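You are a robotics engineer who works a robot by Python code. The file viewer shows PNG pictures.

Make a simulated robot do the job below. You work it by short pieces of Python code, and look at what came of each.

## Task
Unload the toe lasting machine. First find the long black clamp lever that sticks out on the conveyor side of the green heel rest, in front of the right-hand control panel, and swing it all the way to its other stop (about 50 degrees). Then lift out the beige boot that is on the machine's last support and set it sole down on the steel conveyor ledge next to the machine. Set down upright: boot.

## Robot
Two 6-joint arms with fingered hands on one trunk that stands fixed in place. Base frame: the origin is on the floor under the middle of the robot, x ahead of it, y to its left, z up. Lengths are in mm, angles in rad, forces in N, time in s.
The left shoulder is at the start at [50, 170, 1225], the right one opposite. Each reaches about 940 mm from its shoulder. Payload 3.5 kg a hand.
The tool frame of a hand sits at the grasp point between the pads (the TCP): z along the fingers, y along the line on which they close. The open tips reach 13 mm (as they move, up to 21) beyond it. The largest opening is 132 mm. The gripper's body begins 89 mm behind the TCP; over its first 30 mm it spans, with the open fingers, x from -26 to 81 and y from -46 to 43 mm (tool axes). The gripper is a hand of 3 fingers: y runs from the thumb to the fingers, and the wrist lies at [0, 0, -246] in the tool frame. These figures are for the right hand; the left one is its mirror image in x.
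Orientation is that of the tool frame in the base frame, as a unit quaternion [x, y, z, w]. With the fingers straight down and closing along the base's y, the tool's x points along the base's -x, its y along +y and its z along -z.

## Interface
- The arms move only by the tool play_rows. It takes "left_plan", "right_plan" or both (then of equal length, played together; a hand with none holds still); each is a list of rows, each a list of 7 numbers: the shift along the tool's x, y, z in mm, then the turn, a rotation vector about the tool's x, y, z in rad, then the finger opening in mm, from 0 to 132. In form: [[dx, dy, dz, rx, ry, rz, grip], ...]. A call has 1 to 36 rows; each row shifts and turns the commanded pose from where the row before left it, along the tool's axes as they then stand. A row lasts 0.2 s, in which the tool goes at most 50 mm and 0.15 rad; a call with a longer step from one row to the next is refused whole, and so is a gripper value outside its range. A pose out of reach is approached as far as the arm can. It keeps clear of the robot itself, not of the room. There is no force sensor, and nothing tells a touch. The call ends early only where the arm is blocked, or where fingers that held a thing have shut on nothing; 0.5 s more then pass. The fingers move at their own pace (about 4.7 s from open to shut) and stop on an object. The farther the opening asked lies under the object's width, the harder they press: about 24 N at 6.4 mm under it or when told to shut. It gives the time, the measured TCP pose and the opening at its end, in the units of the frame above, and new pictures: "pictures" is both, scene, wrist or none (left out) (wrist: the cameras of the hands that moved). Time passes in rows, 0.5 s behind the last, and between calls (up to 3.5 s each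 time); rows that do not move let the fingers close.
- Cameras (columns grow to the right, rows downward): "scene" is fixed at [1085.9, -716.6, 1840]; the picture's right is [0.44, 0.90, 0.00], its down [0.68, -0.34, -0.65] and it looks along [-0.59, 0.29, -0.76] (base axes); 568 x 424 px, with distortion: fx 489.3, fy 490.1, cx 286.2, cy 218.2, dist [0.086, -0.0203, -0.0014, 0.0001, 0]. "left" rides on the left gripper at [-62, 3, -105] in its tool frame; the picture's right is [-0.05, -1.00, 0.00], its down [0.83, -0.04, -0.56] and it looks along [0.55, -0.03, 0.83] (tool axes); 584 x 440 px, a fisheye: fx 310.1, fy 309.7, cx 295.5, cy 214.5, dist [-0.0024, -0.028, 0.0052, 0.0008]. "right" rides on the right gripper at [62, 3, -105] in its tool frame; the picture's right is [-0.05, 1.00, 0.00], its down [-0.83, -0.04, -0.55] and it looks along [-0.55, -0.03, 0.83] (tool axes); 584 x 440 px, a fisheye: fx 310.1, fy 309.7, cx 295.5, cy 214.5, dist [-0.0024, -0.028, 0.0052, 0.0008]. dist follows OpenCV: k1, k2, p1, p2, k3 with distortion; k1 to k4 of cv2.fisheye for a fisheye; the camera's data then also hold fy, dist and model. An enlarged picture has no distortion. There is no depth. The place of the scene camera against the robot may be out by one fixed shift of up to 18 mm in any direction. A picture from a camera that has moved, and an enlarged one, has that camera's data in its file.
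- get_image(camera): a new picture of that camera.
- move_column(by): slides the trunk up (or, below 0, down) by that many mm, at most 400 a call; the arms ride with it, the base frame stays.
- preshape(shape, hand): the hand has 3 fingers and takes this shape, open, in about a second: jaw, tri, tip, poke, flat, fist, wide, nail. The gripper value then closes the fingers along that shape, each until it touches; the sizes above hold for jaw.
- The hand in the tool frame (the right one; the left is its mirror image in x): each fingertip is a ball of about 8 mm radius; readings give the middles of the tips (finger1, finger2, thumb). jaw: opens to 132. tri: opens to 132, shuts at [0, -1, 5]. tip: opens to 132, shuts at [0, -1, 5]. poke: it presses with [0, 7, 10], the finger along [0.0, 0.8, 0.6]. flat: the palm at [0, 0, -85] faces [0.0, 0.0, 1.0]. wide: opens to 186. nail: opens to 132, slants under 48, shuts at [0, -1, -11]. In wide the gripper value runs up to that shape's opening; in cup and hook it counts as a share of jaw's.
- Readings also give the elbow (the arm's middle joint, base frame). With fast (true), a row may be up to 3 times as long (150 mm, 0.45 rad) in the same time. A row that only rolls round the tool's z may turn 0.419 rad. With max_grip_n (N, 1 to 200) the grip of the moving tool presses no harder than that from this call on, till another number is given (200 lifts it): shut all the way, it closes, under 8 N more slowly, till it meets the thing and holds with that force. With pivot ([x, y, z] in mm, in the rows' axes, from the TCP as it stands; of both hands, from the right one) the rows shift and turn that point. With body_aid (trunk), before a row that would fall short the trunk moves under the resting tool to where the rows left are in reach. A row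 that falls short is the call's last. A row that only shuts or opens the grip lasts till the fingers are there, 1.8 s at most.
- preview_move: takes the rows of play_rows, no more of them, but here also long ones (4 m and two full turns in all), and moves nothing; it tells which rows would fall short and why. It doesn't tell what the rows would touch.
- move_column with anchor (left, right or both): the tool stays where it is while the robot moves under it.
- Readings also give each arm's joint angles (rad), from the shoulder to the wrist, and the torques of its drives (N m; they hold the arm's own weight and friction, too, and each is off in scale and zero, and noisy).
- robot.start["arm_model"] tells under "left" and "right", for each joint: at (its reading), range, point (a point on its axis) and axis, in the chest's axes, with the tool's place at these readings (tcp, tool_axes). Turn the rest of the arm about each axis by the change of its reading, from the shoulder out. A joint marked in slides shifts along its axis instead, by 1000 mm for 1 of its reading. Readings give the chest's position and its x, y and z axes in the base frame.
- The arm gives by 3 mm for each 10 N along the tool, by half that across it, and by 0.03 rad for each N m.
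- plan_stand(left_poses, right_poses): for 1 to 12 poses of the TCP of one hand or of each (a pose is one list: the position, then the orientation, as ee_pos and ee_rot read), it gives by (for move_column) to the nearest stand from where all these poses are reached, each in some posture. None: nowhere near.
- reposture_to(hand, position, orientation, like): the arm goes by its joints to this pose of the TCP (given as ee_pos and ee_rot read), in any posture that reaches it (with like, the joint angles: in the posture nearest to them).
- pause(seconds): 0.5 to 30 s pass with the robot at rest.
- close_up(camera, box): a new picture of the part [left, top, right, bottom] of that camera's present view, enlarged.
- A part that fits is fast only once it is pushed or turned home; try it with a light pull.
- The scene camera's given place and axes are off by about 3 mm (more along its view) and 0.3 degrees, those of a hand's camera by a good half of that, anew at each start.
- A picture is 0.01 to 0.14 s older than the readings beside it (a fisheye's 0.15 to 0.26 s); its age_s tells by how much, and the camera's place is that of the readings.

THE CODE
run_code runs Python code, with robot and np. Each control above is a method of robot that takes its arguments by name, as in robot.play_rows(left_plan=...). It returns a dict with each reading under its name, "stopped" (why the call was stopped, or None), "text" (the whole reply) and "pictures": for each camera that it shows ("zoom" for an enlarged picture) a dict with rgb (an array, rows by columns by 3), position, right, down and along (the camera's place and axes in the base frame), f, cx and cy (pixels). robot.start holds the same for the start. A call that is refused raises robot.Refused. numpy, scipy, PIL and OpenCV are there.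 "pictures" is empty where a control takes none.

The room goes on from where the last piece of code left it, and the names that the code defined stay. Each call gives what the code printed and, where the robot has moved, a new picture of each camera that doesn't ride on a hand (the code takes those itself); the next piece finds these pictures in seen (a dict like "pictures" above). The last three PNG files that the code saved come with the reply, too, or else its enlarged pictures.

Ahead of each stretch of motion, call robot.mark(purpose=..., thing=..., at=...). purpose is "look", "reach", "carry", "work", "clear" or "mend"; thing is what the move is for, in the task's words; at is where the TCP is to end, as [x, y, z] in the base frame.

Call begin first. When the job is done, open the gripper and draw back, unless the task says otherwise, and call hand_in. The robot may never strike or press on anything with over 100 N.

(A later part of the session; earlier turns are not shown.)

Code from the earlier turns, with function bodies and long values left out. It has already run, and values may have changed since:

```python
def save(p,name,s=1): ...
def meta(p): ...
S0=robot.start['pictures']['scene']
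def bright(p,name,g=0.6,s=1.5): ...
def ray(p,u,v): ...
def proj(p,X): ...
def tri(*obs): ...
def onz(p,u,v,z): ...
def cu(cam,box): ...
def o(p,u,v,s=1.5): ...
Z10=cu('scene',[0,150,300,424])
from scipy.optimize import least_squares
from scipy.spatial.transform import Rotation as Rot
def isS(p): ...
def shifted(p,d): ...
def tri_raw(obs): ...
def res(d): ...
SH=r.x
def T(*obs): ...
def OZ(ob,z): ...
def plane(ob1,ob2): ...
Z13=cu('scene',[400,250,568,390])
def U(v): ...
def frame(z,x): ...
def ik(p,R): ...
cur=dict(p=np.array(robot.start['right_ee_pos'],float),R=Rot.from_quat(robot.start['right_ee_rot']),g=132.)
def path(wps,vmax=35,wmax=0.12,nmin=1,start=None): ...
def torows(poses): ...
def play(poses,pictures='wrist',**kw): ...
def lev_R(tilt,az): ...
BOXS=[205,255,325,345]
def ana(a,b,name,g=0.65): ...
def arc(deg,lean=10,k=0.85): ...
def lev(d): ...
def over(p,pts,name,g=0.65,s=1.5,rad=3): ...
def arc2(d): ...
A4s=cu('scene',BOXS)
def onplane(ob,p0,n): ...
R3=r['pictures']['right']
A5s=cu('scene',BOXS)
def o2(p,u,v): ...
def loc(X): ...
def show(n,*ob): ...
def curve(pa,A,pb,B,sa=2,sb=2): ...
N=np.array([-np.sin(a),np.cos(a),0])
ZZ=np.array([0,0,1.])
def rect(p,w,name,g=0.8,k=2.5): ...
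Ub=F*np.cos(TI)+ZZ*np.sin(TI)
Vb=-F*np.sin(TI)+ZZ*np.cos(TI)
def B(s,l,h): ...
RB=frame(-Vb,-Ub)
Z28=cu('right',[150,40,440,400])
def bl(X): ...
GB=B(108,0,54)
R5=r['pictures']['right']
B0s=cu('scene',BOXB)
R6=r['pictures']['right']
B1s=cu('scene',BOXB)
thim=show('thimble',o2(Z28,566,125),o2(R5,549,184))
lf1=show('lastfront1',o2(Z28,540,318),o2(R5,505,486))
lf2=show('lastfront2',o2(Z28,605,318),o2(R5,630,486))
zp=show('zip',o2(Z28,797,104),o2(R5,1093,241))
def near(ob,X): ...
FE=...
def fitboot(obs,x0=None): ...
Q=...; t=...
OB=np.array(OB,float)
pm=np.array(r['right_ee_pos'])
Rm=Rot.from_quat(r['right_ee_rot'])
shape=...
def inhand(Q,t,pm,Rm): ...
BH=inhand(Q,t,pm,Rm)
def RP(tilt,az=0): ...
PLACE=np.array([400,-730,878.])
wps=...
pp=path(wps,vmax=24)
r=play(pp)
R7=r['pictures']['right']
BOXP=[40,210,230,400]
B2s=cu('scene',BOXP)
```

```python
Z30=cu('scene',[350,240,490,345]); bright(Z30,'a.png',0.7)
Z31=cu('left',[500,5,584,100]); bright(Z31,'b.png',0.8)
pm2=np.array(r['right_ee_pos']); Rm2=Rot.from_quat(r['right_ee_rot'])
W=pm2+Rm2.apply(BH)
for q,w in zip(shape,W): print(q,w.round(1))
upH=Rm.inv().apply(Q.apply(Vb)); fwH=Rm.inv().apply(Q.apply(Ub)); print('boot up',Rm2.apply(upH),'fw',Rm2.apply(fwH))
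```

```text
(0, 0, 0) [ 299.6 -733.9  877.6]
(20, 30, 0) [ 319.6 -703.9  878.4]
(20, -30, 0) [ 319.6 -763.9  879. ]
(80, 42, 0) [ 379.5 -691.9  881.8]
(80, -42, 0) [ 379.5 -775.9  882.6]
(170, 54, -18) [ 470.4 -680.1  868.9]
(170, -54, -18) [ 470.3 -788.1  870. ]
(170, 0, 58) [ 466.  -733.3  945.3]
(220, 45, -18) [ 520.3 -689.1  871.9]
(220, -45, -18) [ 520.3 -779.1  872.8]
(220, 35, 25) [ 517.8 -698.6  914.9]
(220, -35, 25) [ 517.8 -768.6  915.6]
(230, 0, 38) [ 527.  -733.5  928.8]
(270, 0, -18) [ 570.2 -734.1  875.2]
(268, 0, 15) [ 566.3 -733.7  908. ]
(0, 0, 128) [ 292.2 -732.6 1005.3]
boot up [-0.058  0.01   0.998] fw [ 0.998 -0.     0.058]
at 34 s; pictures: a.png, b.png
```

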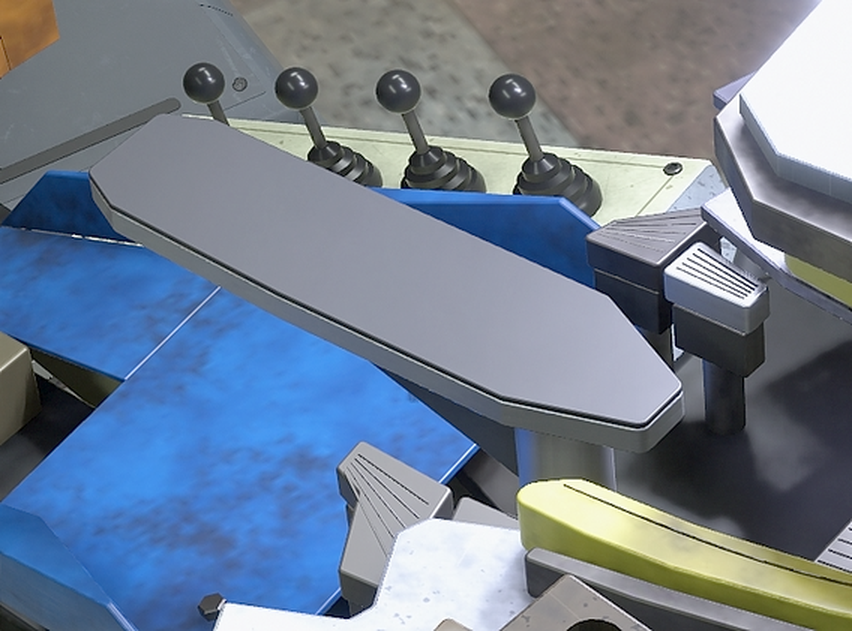

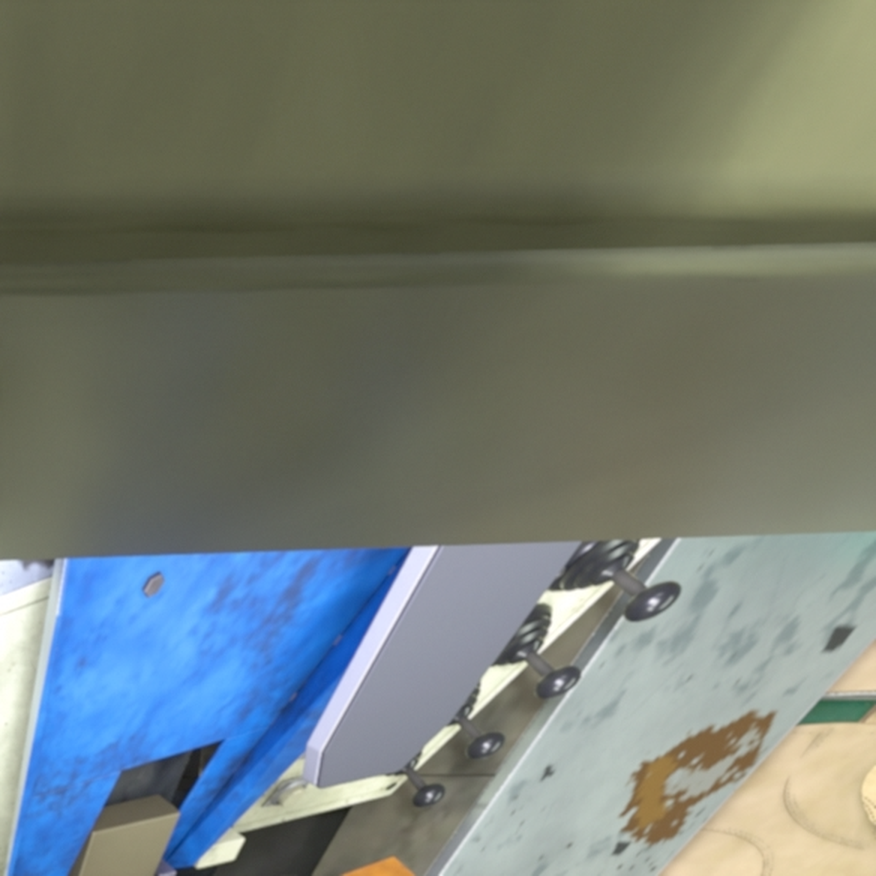

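```python
print(bl(show('c1',o(Z30,89,172),o(Z31,396,771))),bl(show('c2',o(Z30,158,115),o(Z31,320,787))),bl(show('c3',o(Z30,214,120),o(Z31,324,752))))
for h in (-3,0,3):
    print(h,[bl(onplane(o(Z30,*uv),B(0,0,h),Vb)).tolist() for uv in [(89,172),(158,115),(503,398),(607,294),(642,423),(682,385)]])
Rp=Rot.from_rotvec([0.01,0,0])*RP(6,1.5); print(Rp.apply(upH)); print(Rp.apply(BH)[:5])
```

```text
c1 [ 633.5 -322.4 1026.6] [  67.8  -19.2 1026.6] [0.4, 0.4]
c2 [ 624.7 -289.1 1027.3] [  68.7   15.2 1027.3] [0.1, 0.1]
c3 [ 638.2 -276.5 1033.2] [  85.2   23.5 1033.2] [0.1, 0.1]
[ 18.8 -19.2  -6.2] [19.9 15.2 -5.9] [37.4 23.5 -6. ]
-3 [[22.2, -21.8, -3.0], [22.4, 12.9, -3.0], [189.1, -28.3, -3.0], [188.6, 23.9, -3.0], [225.6, -14.0, -3.0], [226.2, 4.8, -3.0]]
0 [[24.8, -24.1, 0.0], [25.0, 10.4, 0.0], [191.0, -30.5, 0.0], [190.4, 21.4, 0.0], [227.3, -16.3, -0.0], [227.9, 2.4, -0.0]]
3 [[27.4, -26.3, 3.0], [27.7, 8.0, 3.0], [192.8, -32.8, 3.0], [192.3, 18.9, 3.0], [229.0, -18.6, 3.0], [229.6, -0.0, 3.0]]
[-0.006  0.001  1.   ]
[[-104.567    0.492  -51.626]
 [ -84.448   30.412  -51.534]
 [ -84.687  -29.587  -51.462]
 [ -24.402   42.174  -51.165]
 [ -24.736  -41.826  -51.064]]
at 34 s; pictures: none, as the robot has not moved
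```

```python
PLACE=np.array([400,-729,879.5])
robot.mark(purpose='carry',thing='beige boot',at=[float(x) for x in PLACE])
pp=path([(PLACE+[0,0,9],Rp,0)],vmax=14)+[(PLACE+[0,0,d],Rp,0) for d in (5.5,2.5,0)]
r=play(pp)
R8=r['pictures']['right']
B3s=cu('scene',BOXP); bright(B3s,'a.png',0.8,2); ana(R7,R8,'b.png',0.8)
```

```text
stopped None t 35.8 pos [ 401.8 -730.   878.3] err [ 1.8 -1.  -1.2] roterr [ 0.003 -0.001  0.001] open 66.6
 q [1.044, 1.408, 0.0, 0.248, 0.098, -1.375, -2.658] tau [0.07, 20.75, -0.91, -4.43, 0.32, 0.17, 0.18] tips [[12.1, 38.7, 4.8], [-11.4, 40.6, 5.5], [0.2, -45.6, 4.4]] chest [-6.1, 5.1, 1224.6]
at 36 s; pictures: scene, a.png, b.png
```

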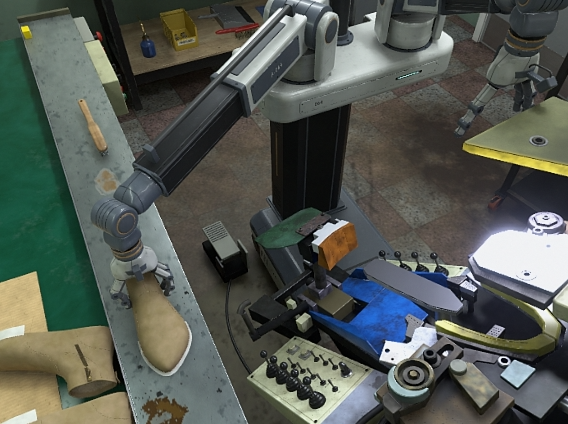

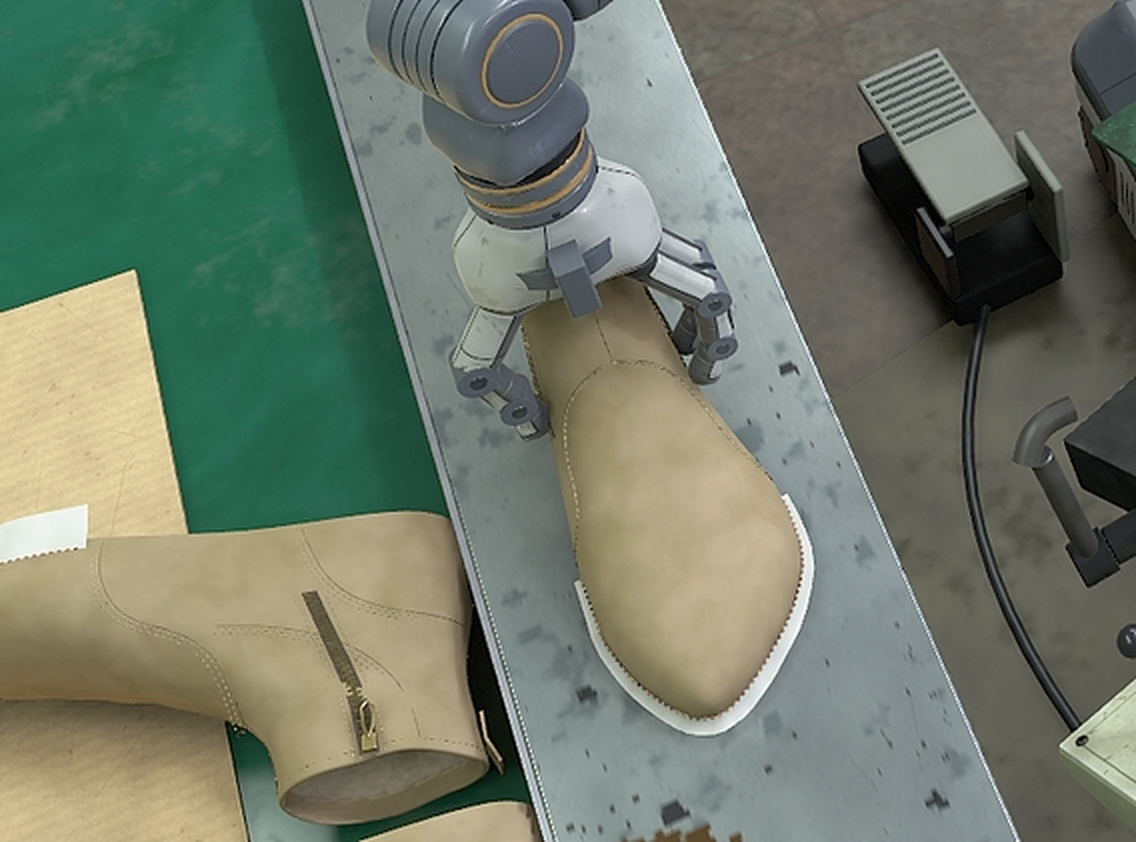

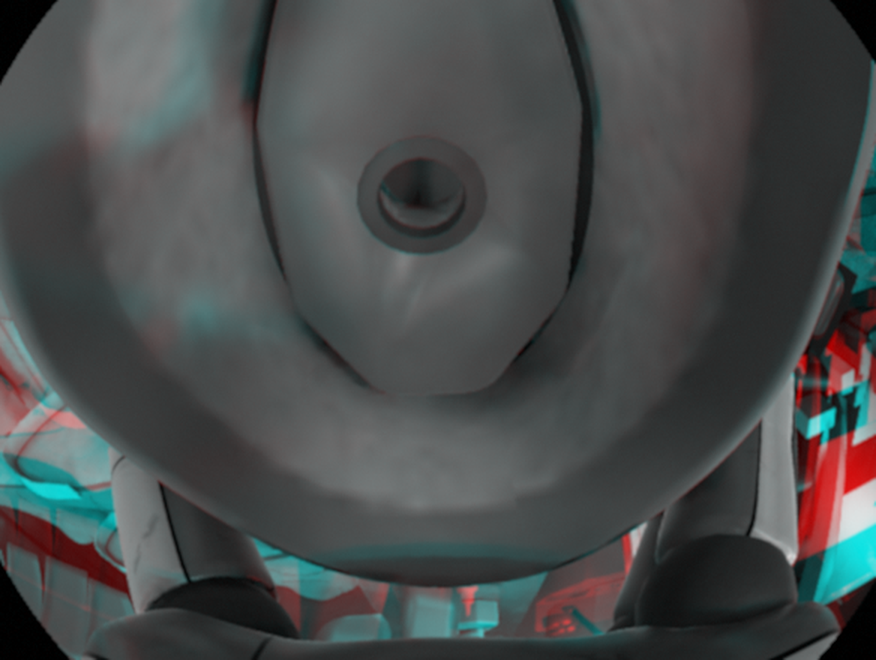

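```python
r=play([(PLACE+[0,0,d],Rp,0) for d in (-2,-3.5)])
R9=r['pictures']['right']
B4s=cu('scene',BOXP); ana(B3s,B4s,'a.png',0.8); ana(R8,R9,'b.png',0.8)
```

```text
stopped None t 36.5 pos [ 402.4 -732.   877.1] err [ 2.4 -3.   1.1] roterr [ 0.007 -0.003  0.003] open 66.5
 q [1.045, 1.407, 0.0, 0.25, 0.103, -1.377, -2.662] tau [1.42, 14.94, -0.8, -4.89, -0.41, -0.02, 0.16] tips [[12.1, 38.7, 4.8], [-11.4, 40.6, 5.5], [0.2, -45.6, 4.4]] chest [-6.1, 5.6, 1224.7]
at 37 s; pictures: scene, a.png, b.png
```

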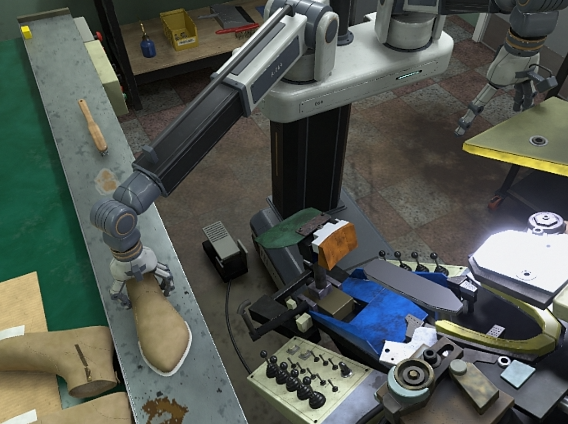

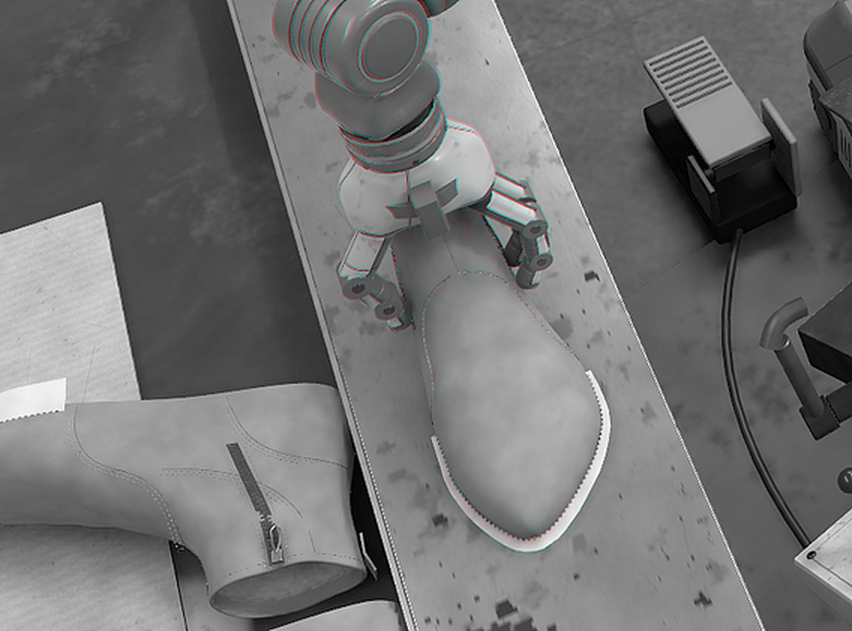

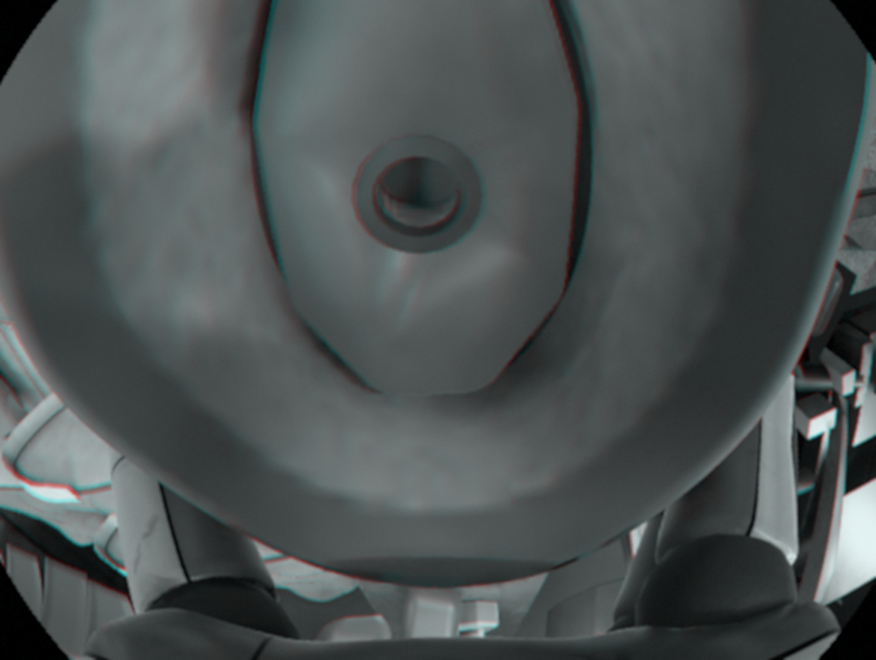

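```python
END=np.array([392,-722,1090.])
robot.mark(purpose='clear',thing='beige boot',at=[float(x) for x in END])
p0=cur['p'].copy()
pp=[(p0,Rp,102.)]+path([(np.array([400,-730,985.]),Rp,128),(END,Rp,132)],vmax=28,start=dict(p=p0,R=Rp,g=102))
r=play(pp)
R10=r['pictures']['right']
bright(cu('scene',BOXP),'a.png',0.8,2); bright(R10,'b.png',0.9,1.5)
A6s=cu('scene',BOXS); ana(A5s,A6s,'c.png')
```

```text
stopped None t 40.3 pos [ 394.3 -724.8 1085.9] err [ 2.3 -2.8 -4.1] roterr [0.002 0.003 0.003] open 130.4
 q [1.049, 1.723, 0.0, 0.239, 0.094, -1.693, -2.632] tau [-0.29, 14.25, -1.02, 4.24, 0.01, 0.14, 0.2] tips [[11.6, 74.4, 4.8], [-12.0, 74.3, 4.3], [-0.5, -75.2, 4.4]] chest [-7.2, 6.0, 1225.6]
at 40 s; pictures: scene, a.png, b.png, c.png
```

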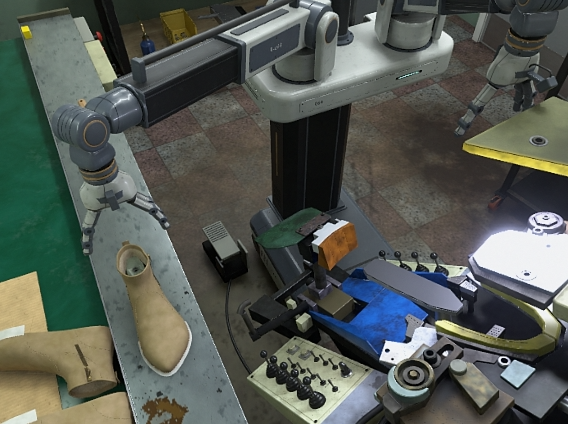

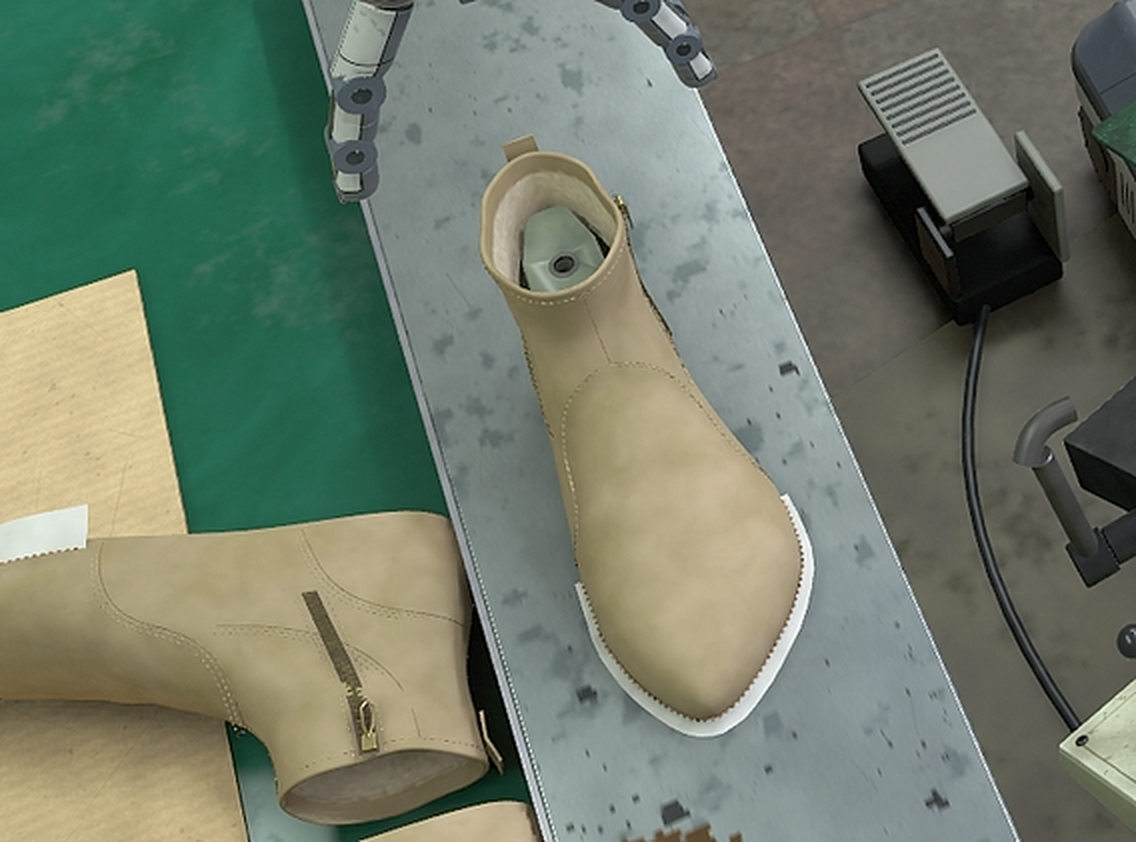

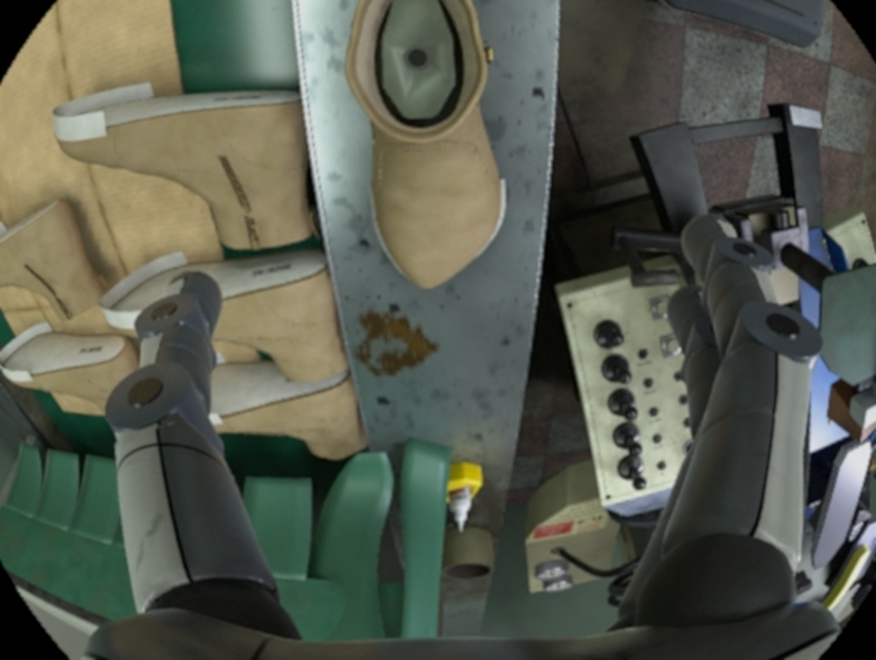

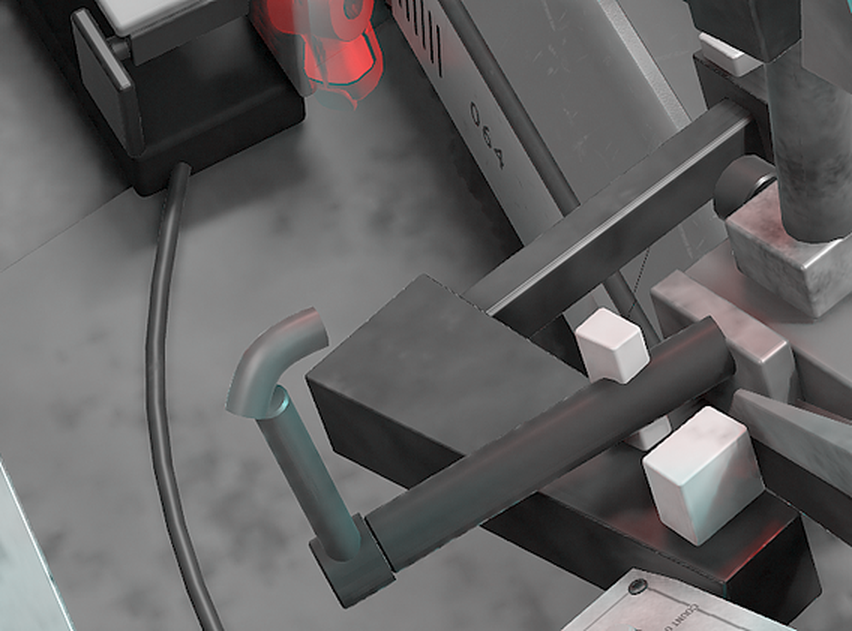

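```python
ana(S0,seen['scene'],'a.png',0.8); ana(A4s,A6s,'b.png'); ana(Z10,cu('scene',[0,150,300,424]),'c.png',0.8)
```

```text
at 40 s; pictures: a.png, b.png, c.png
```

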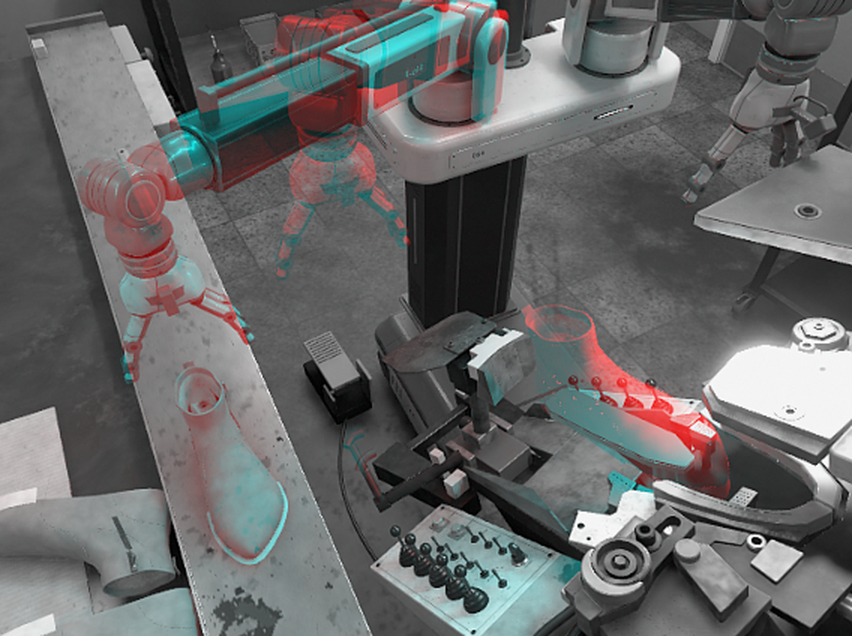

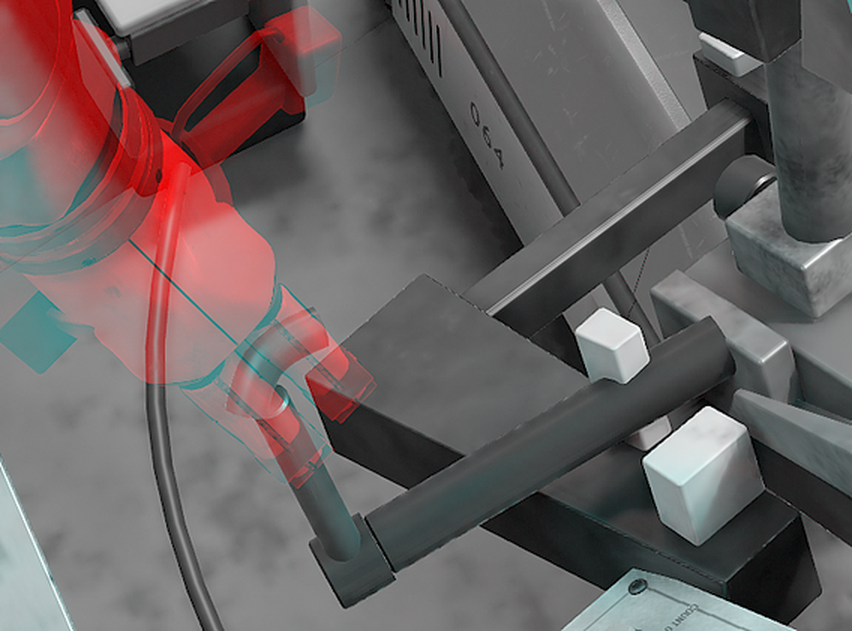

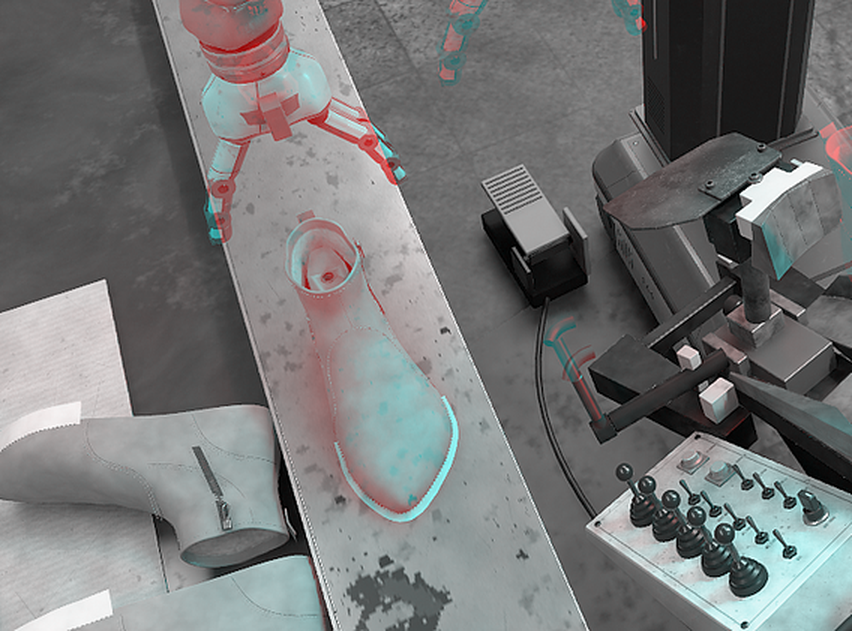

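Request:
hand_in()

```text
Handed in.
```

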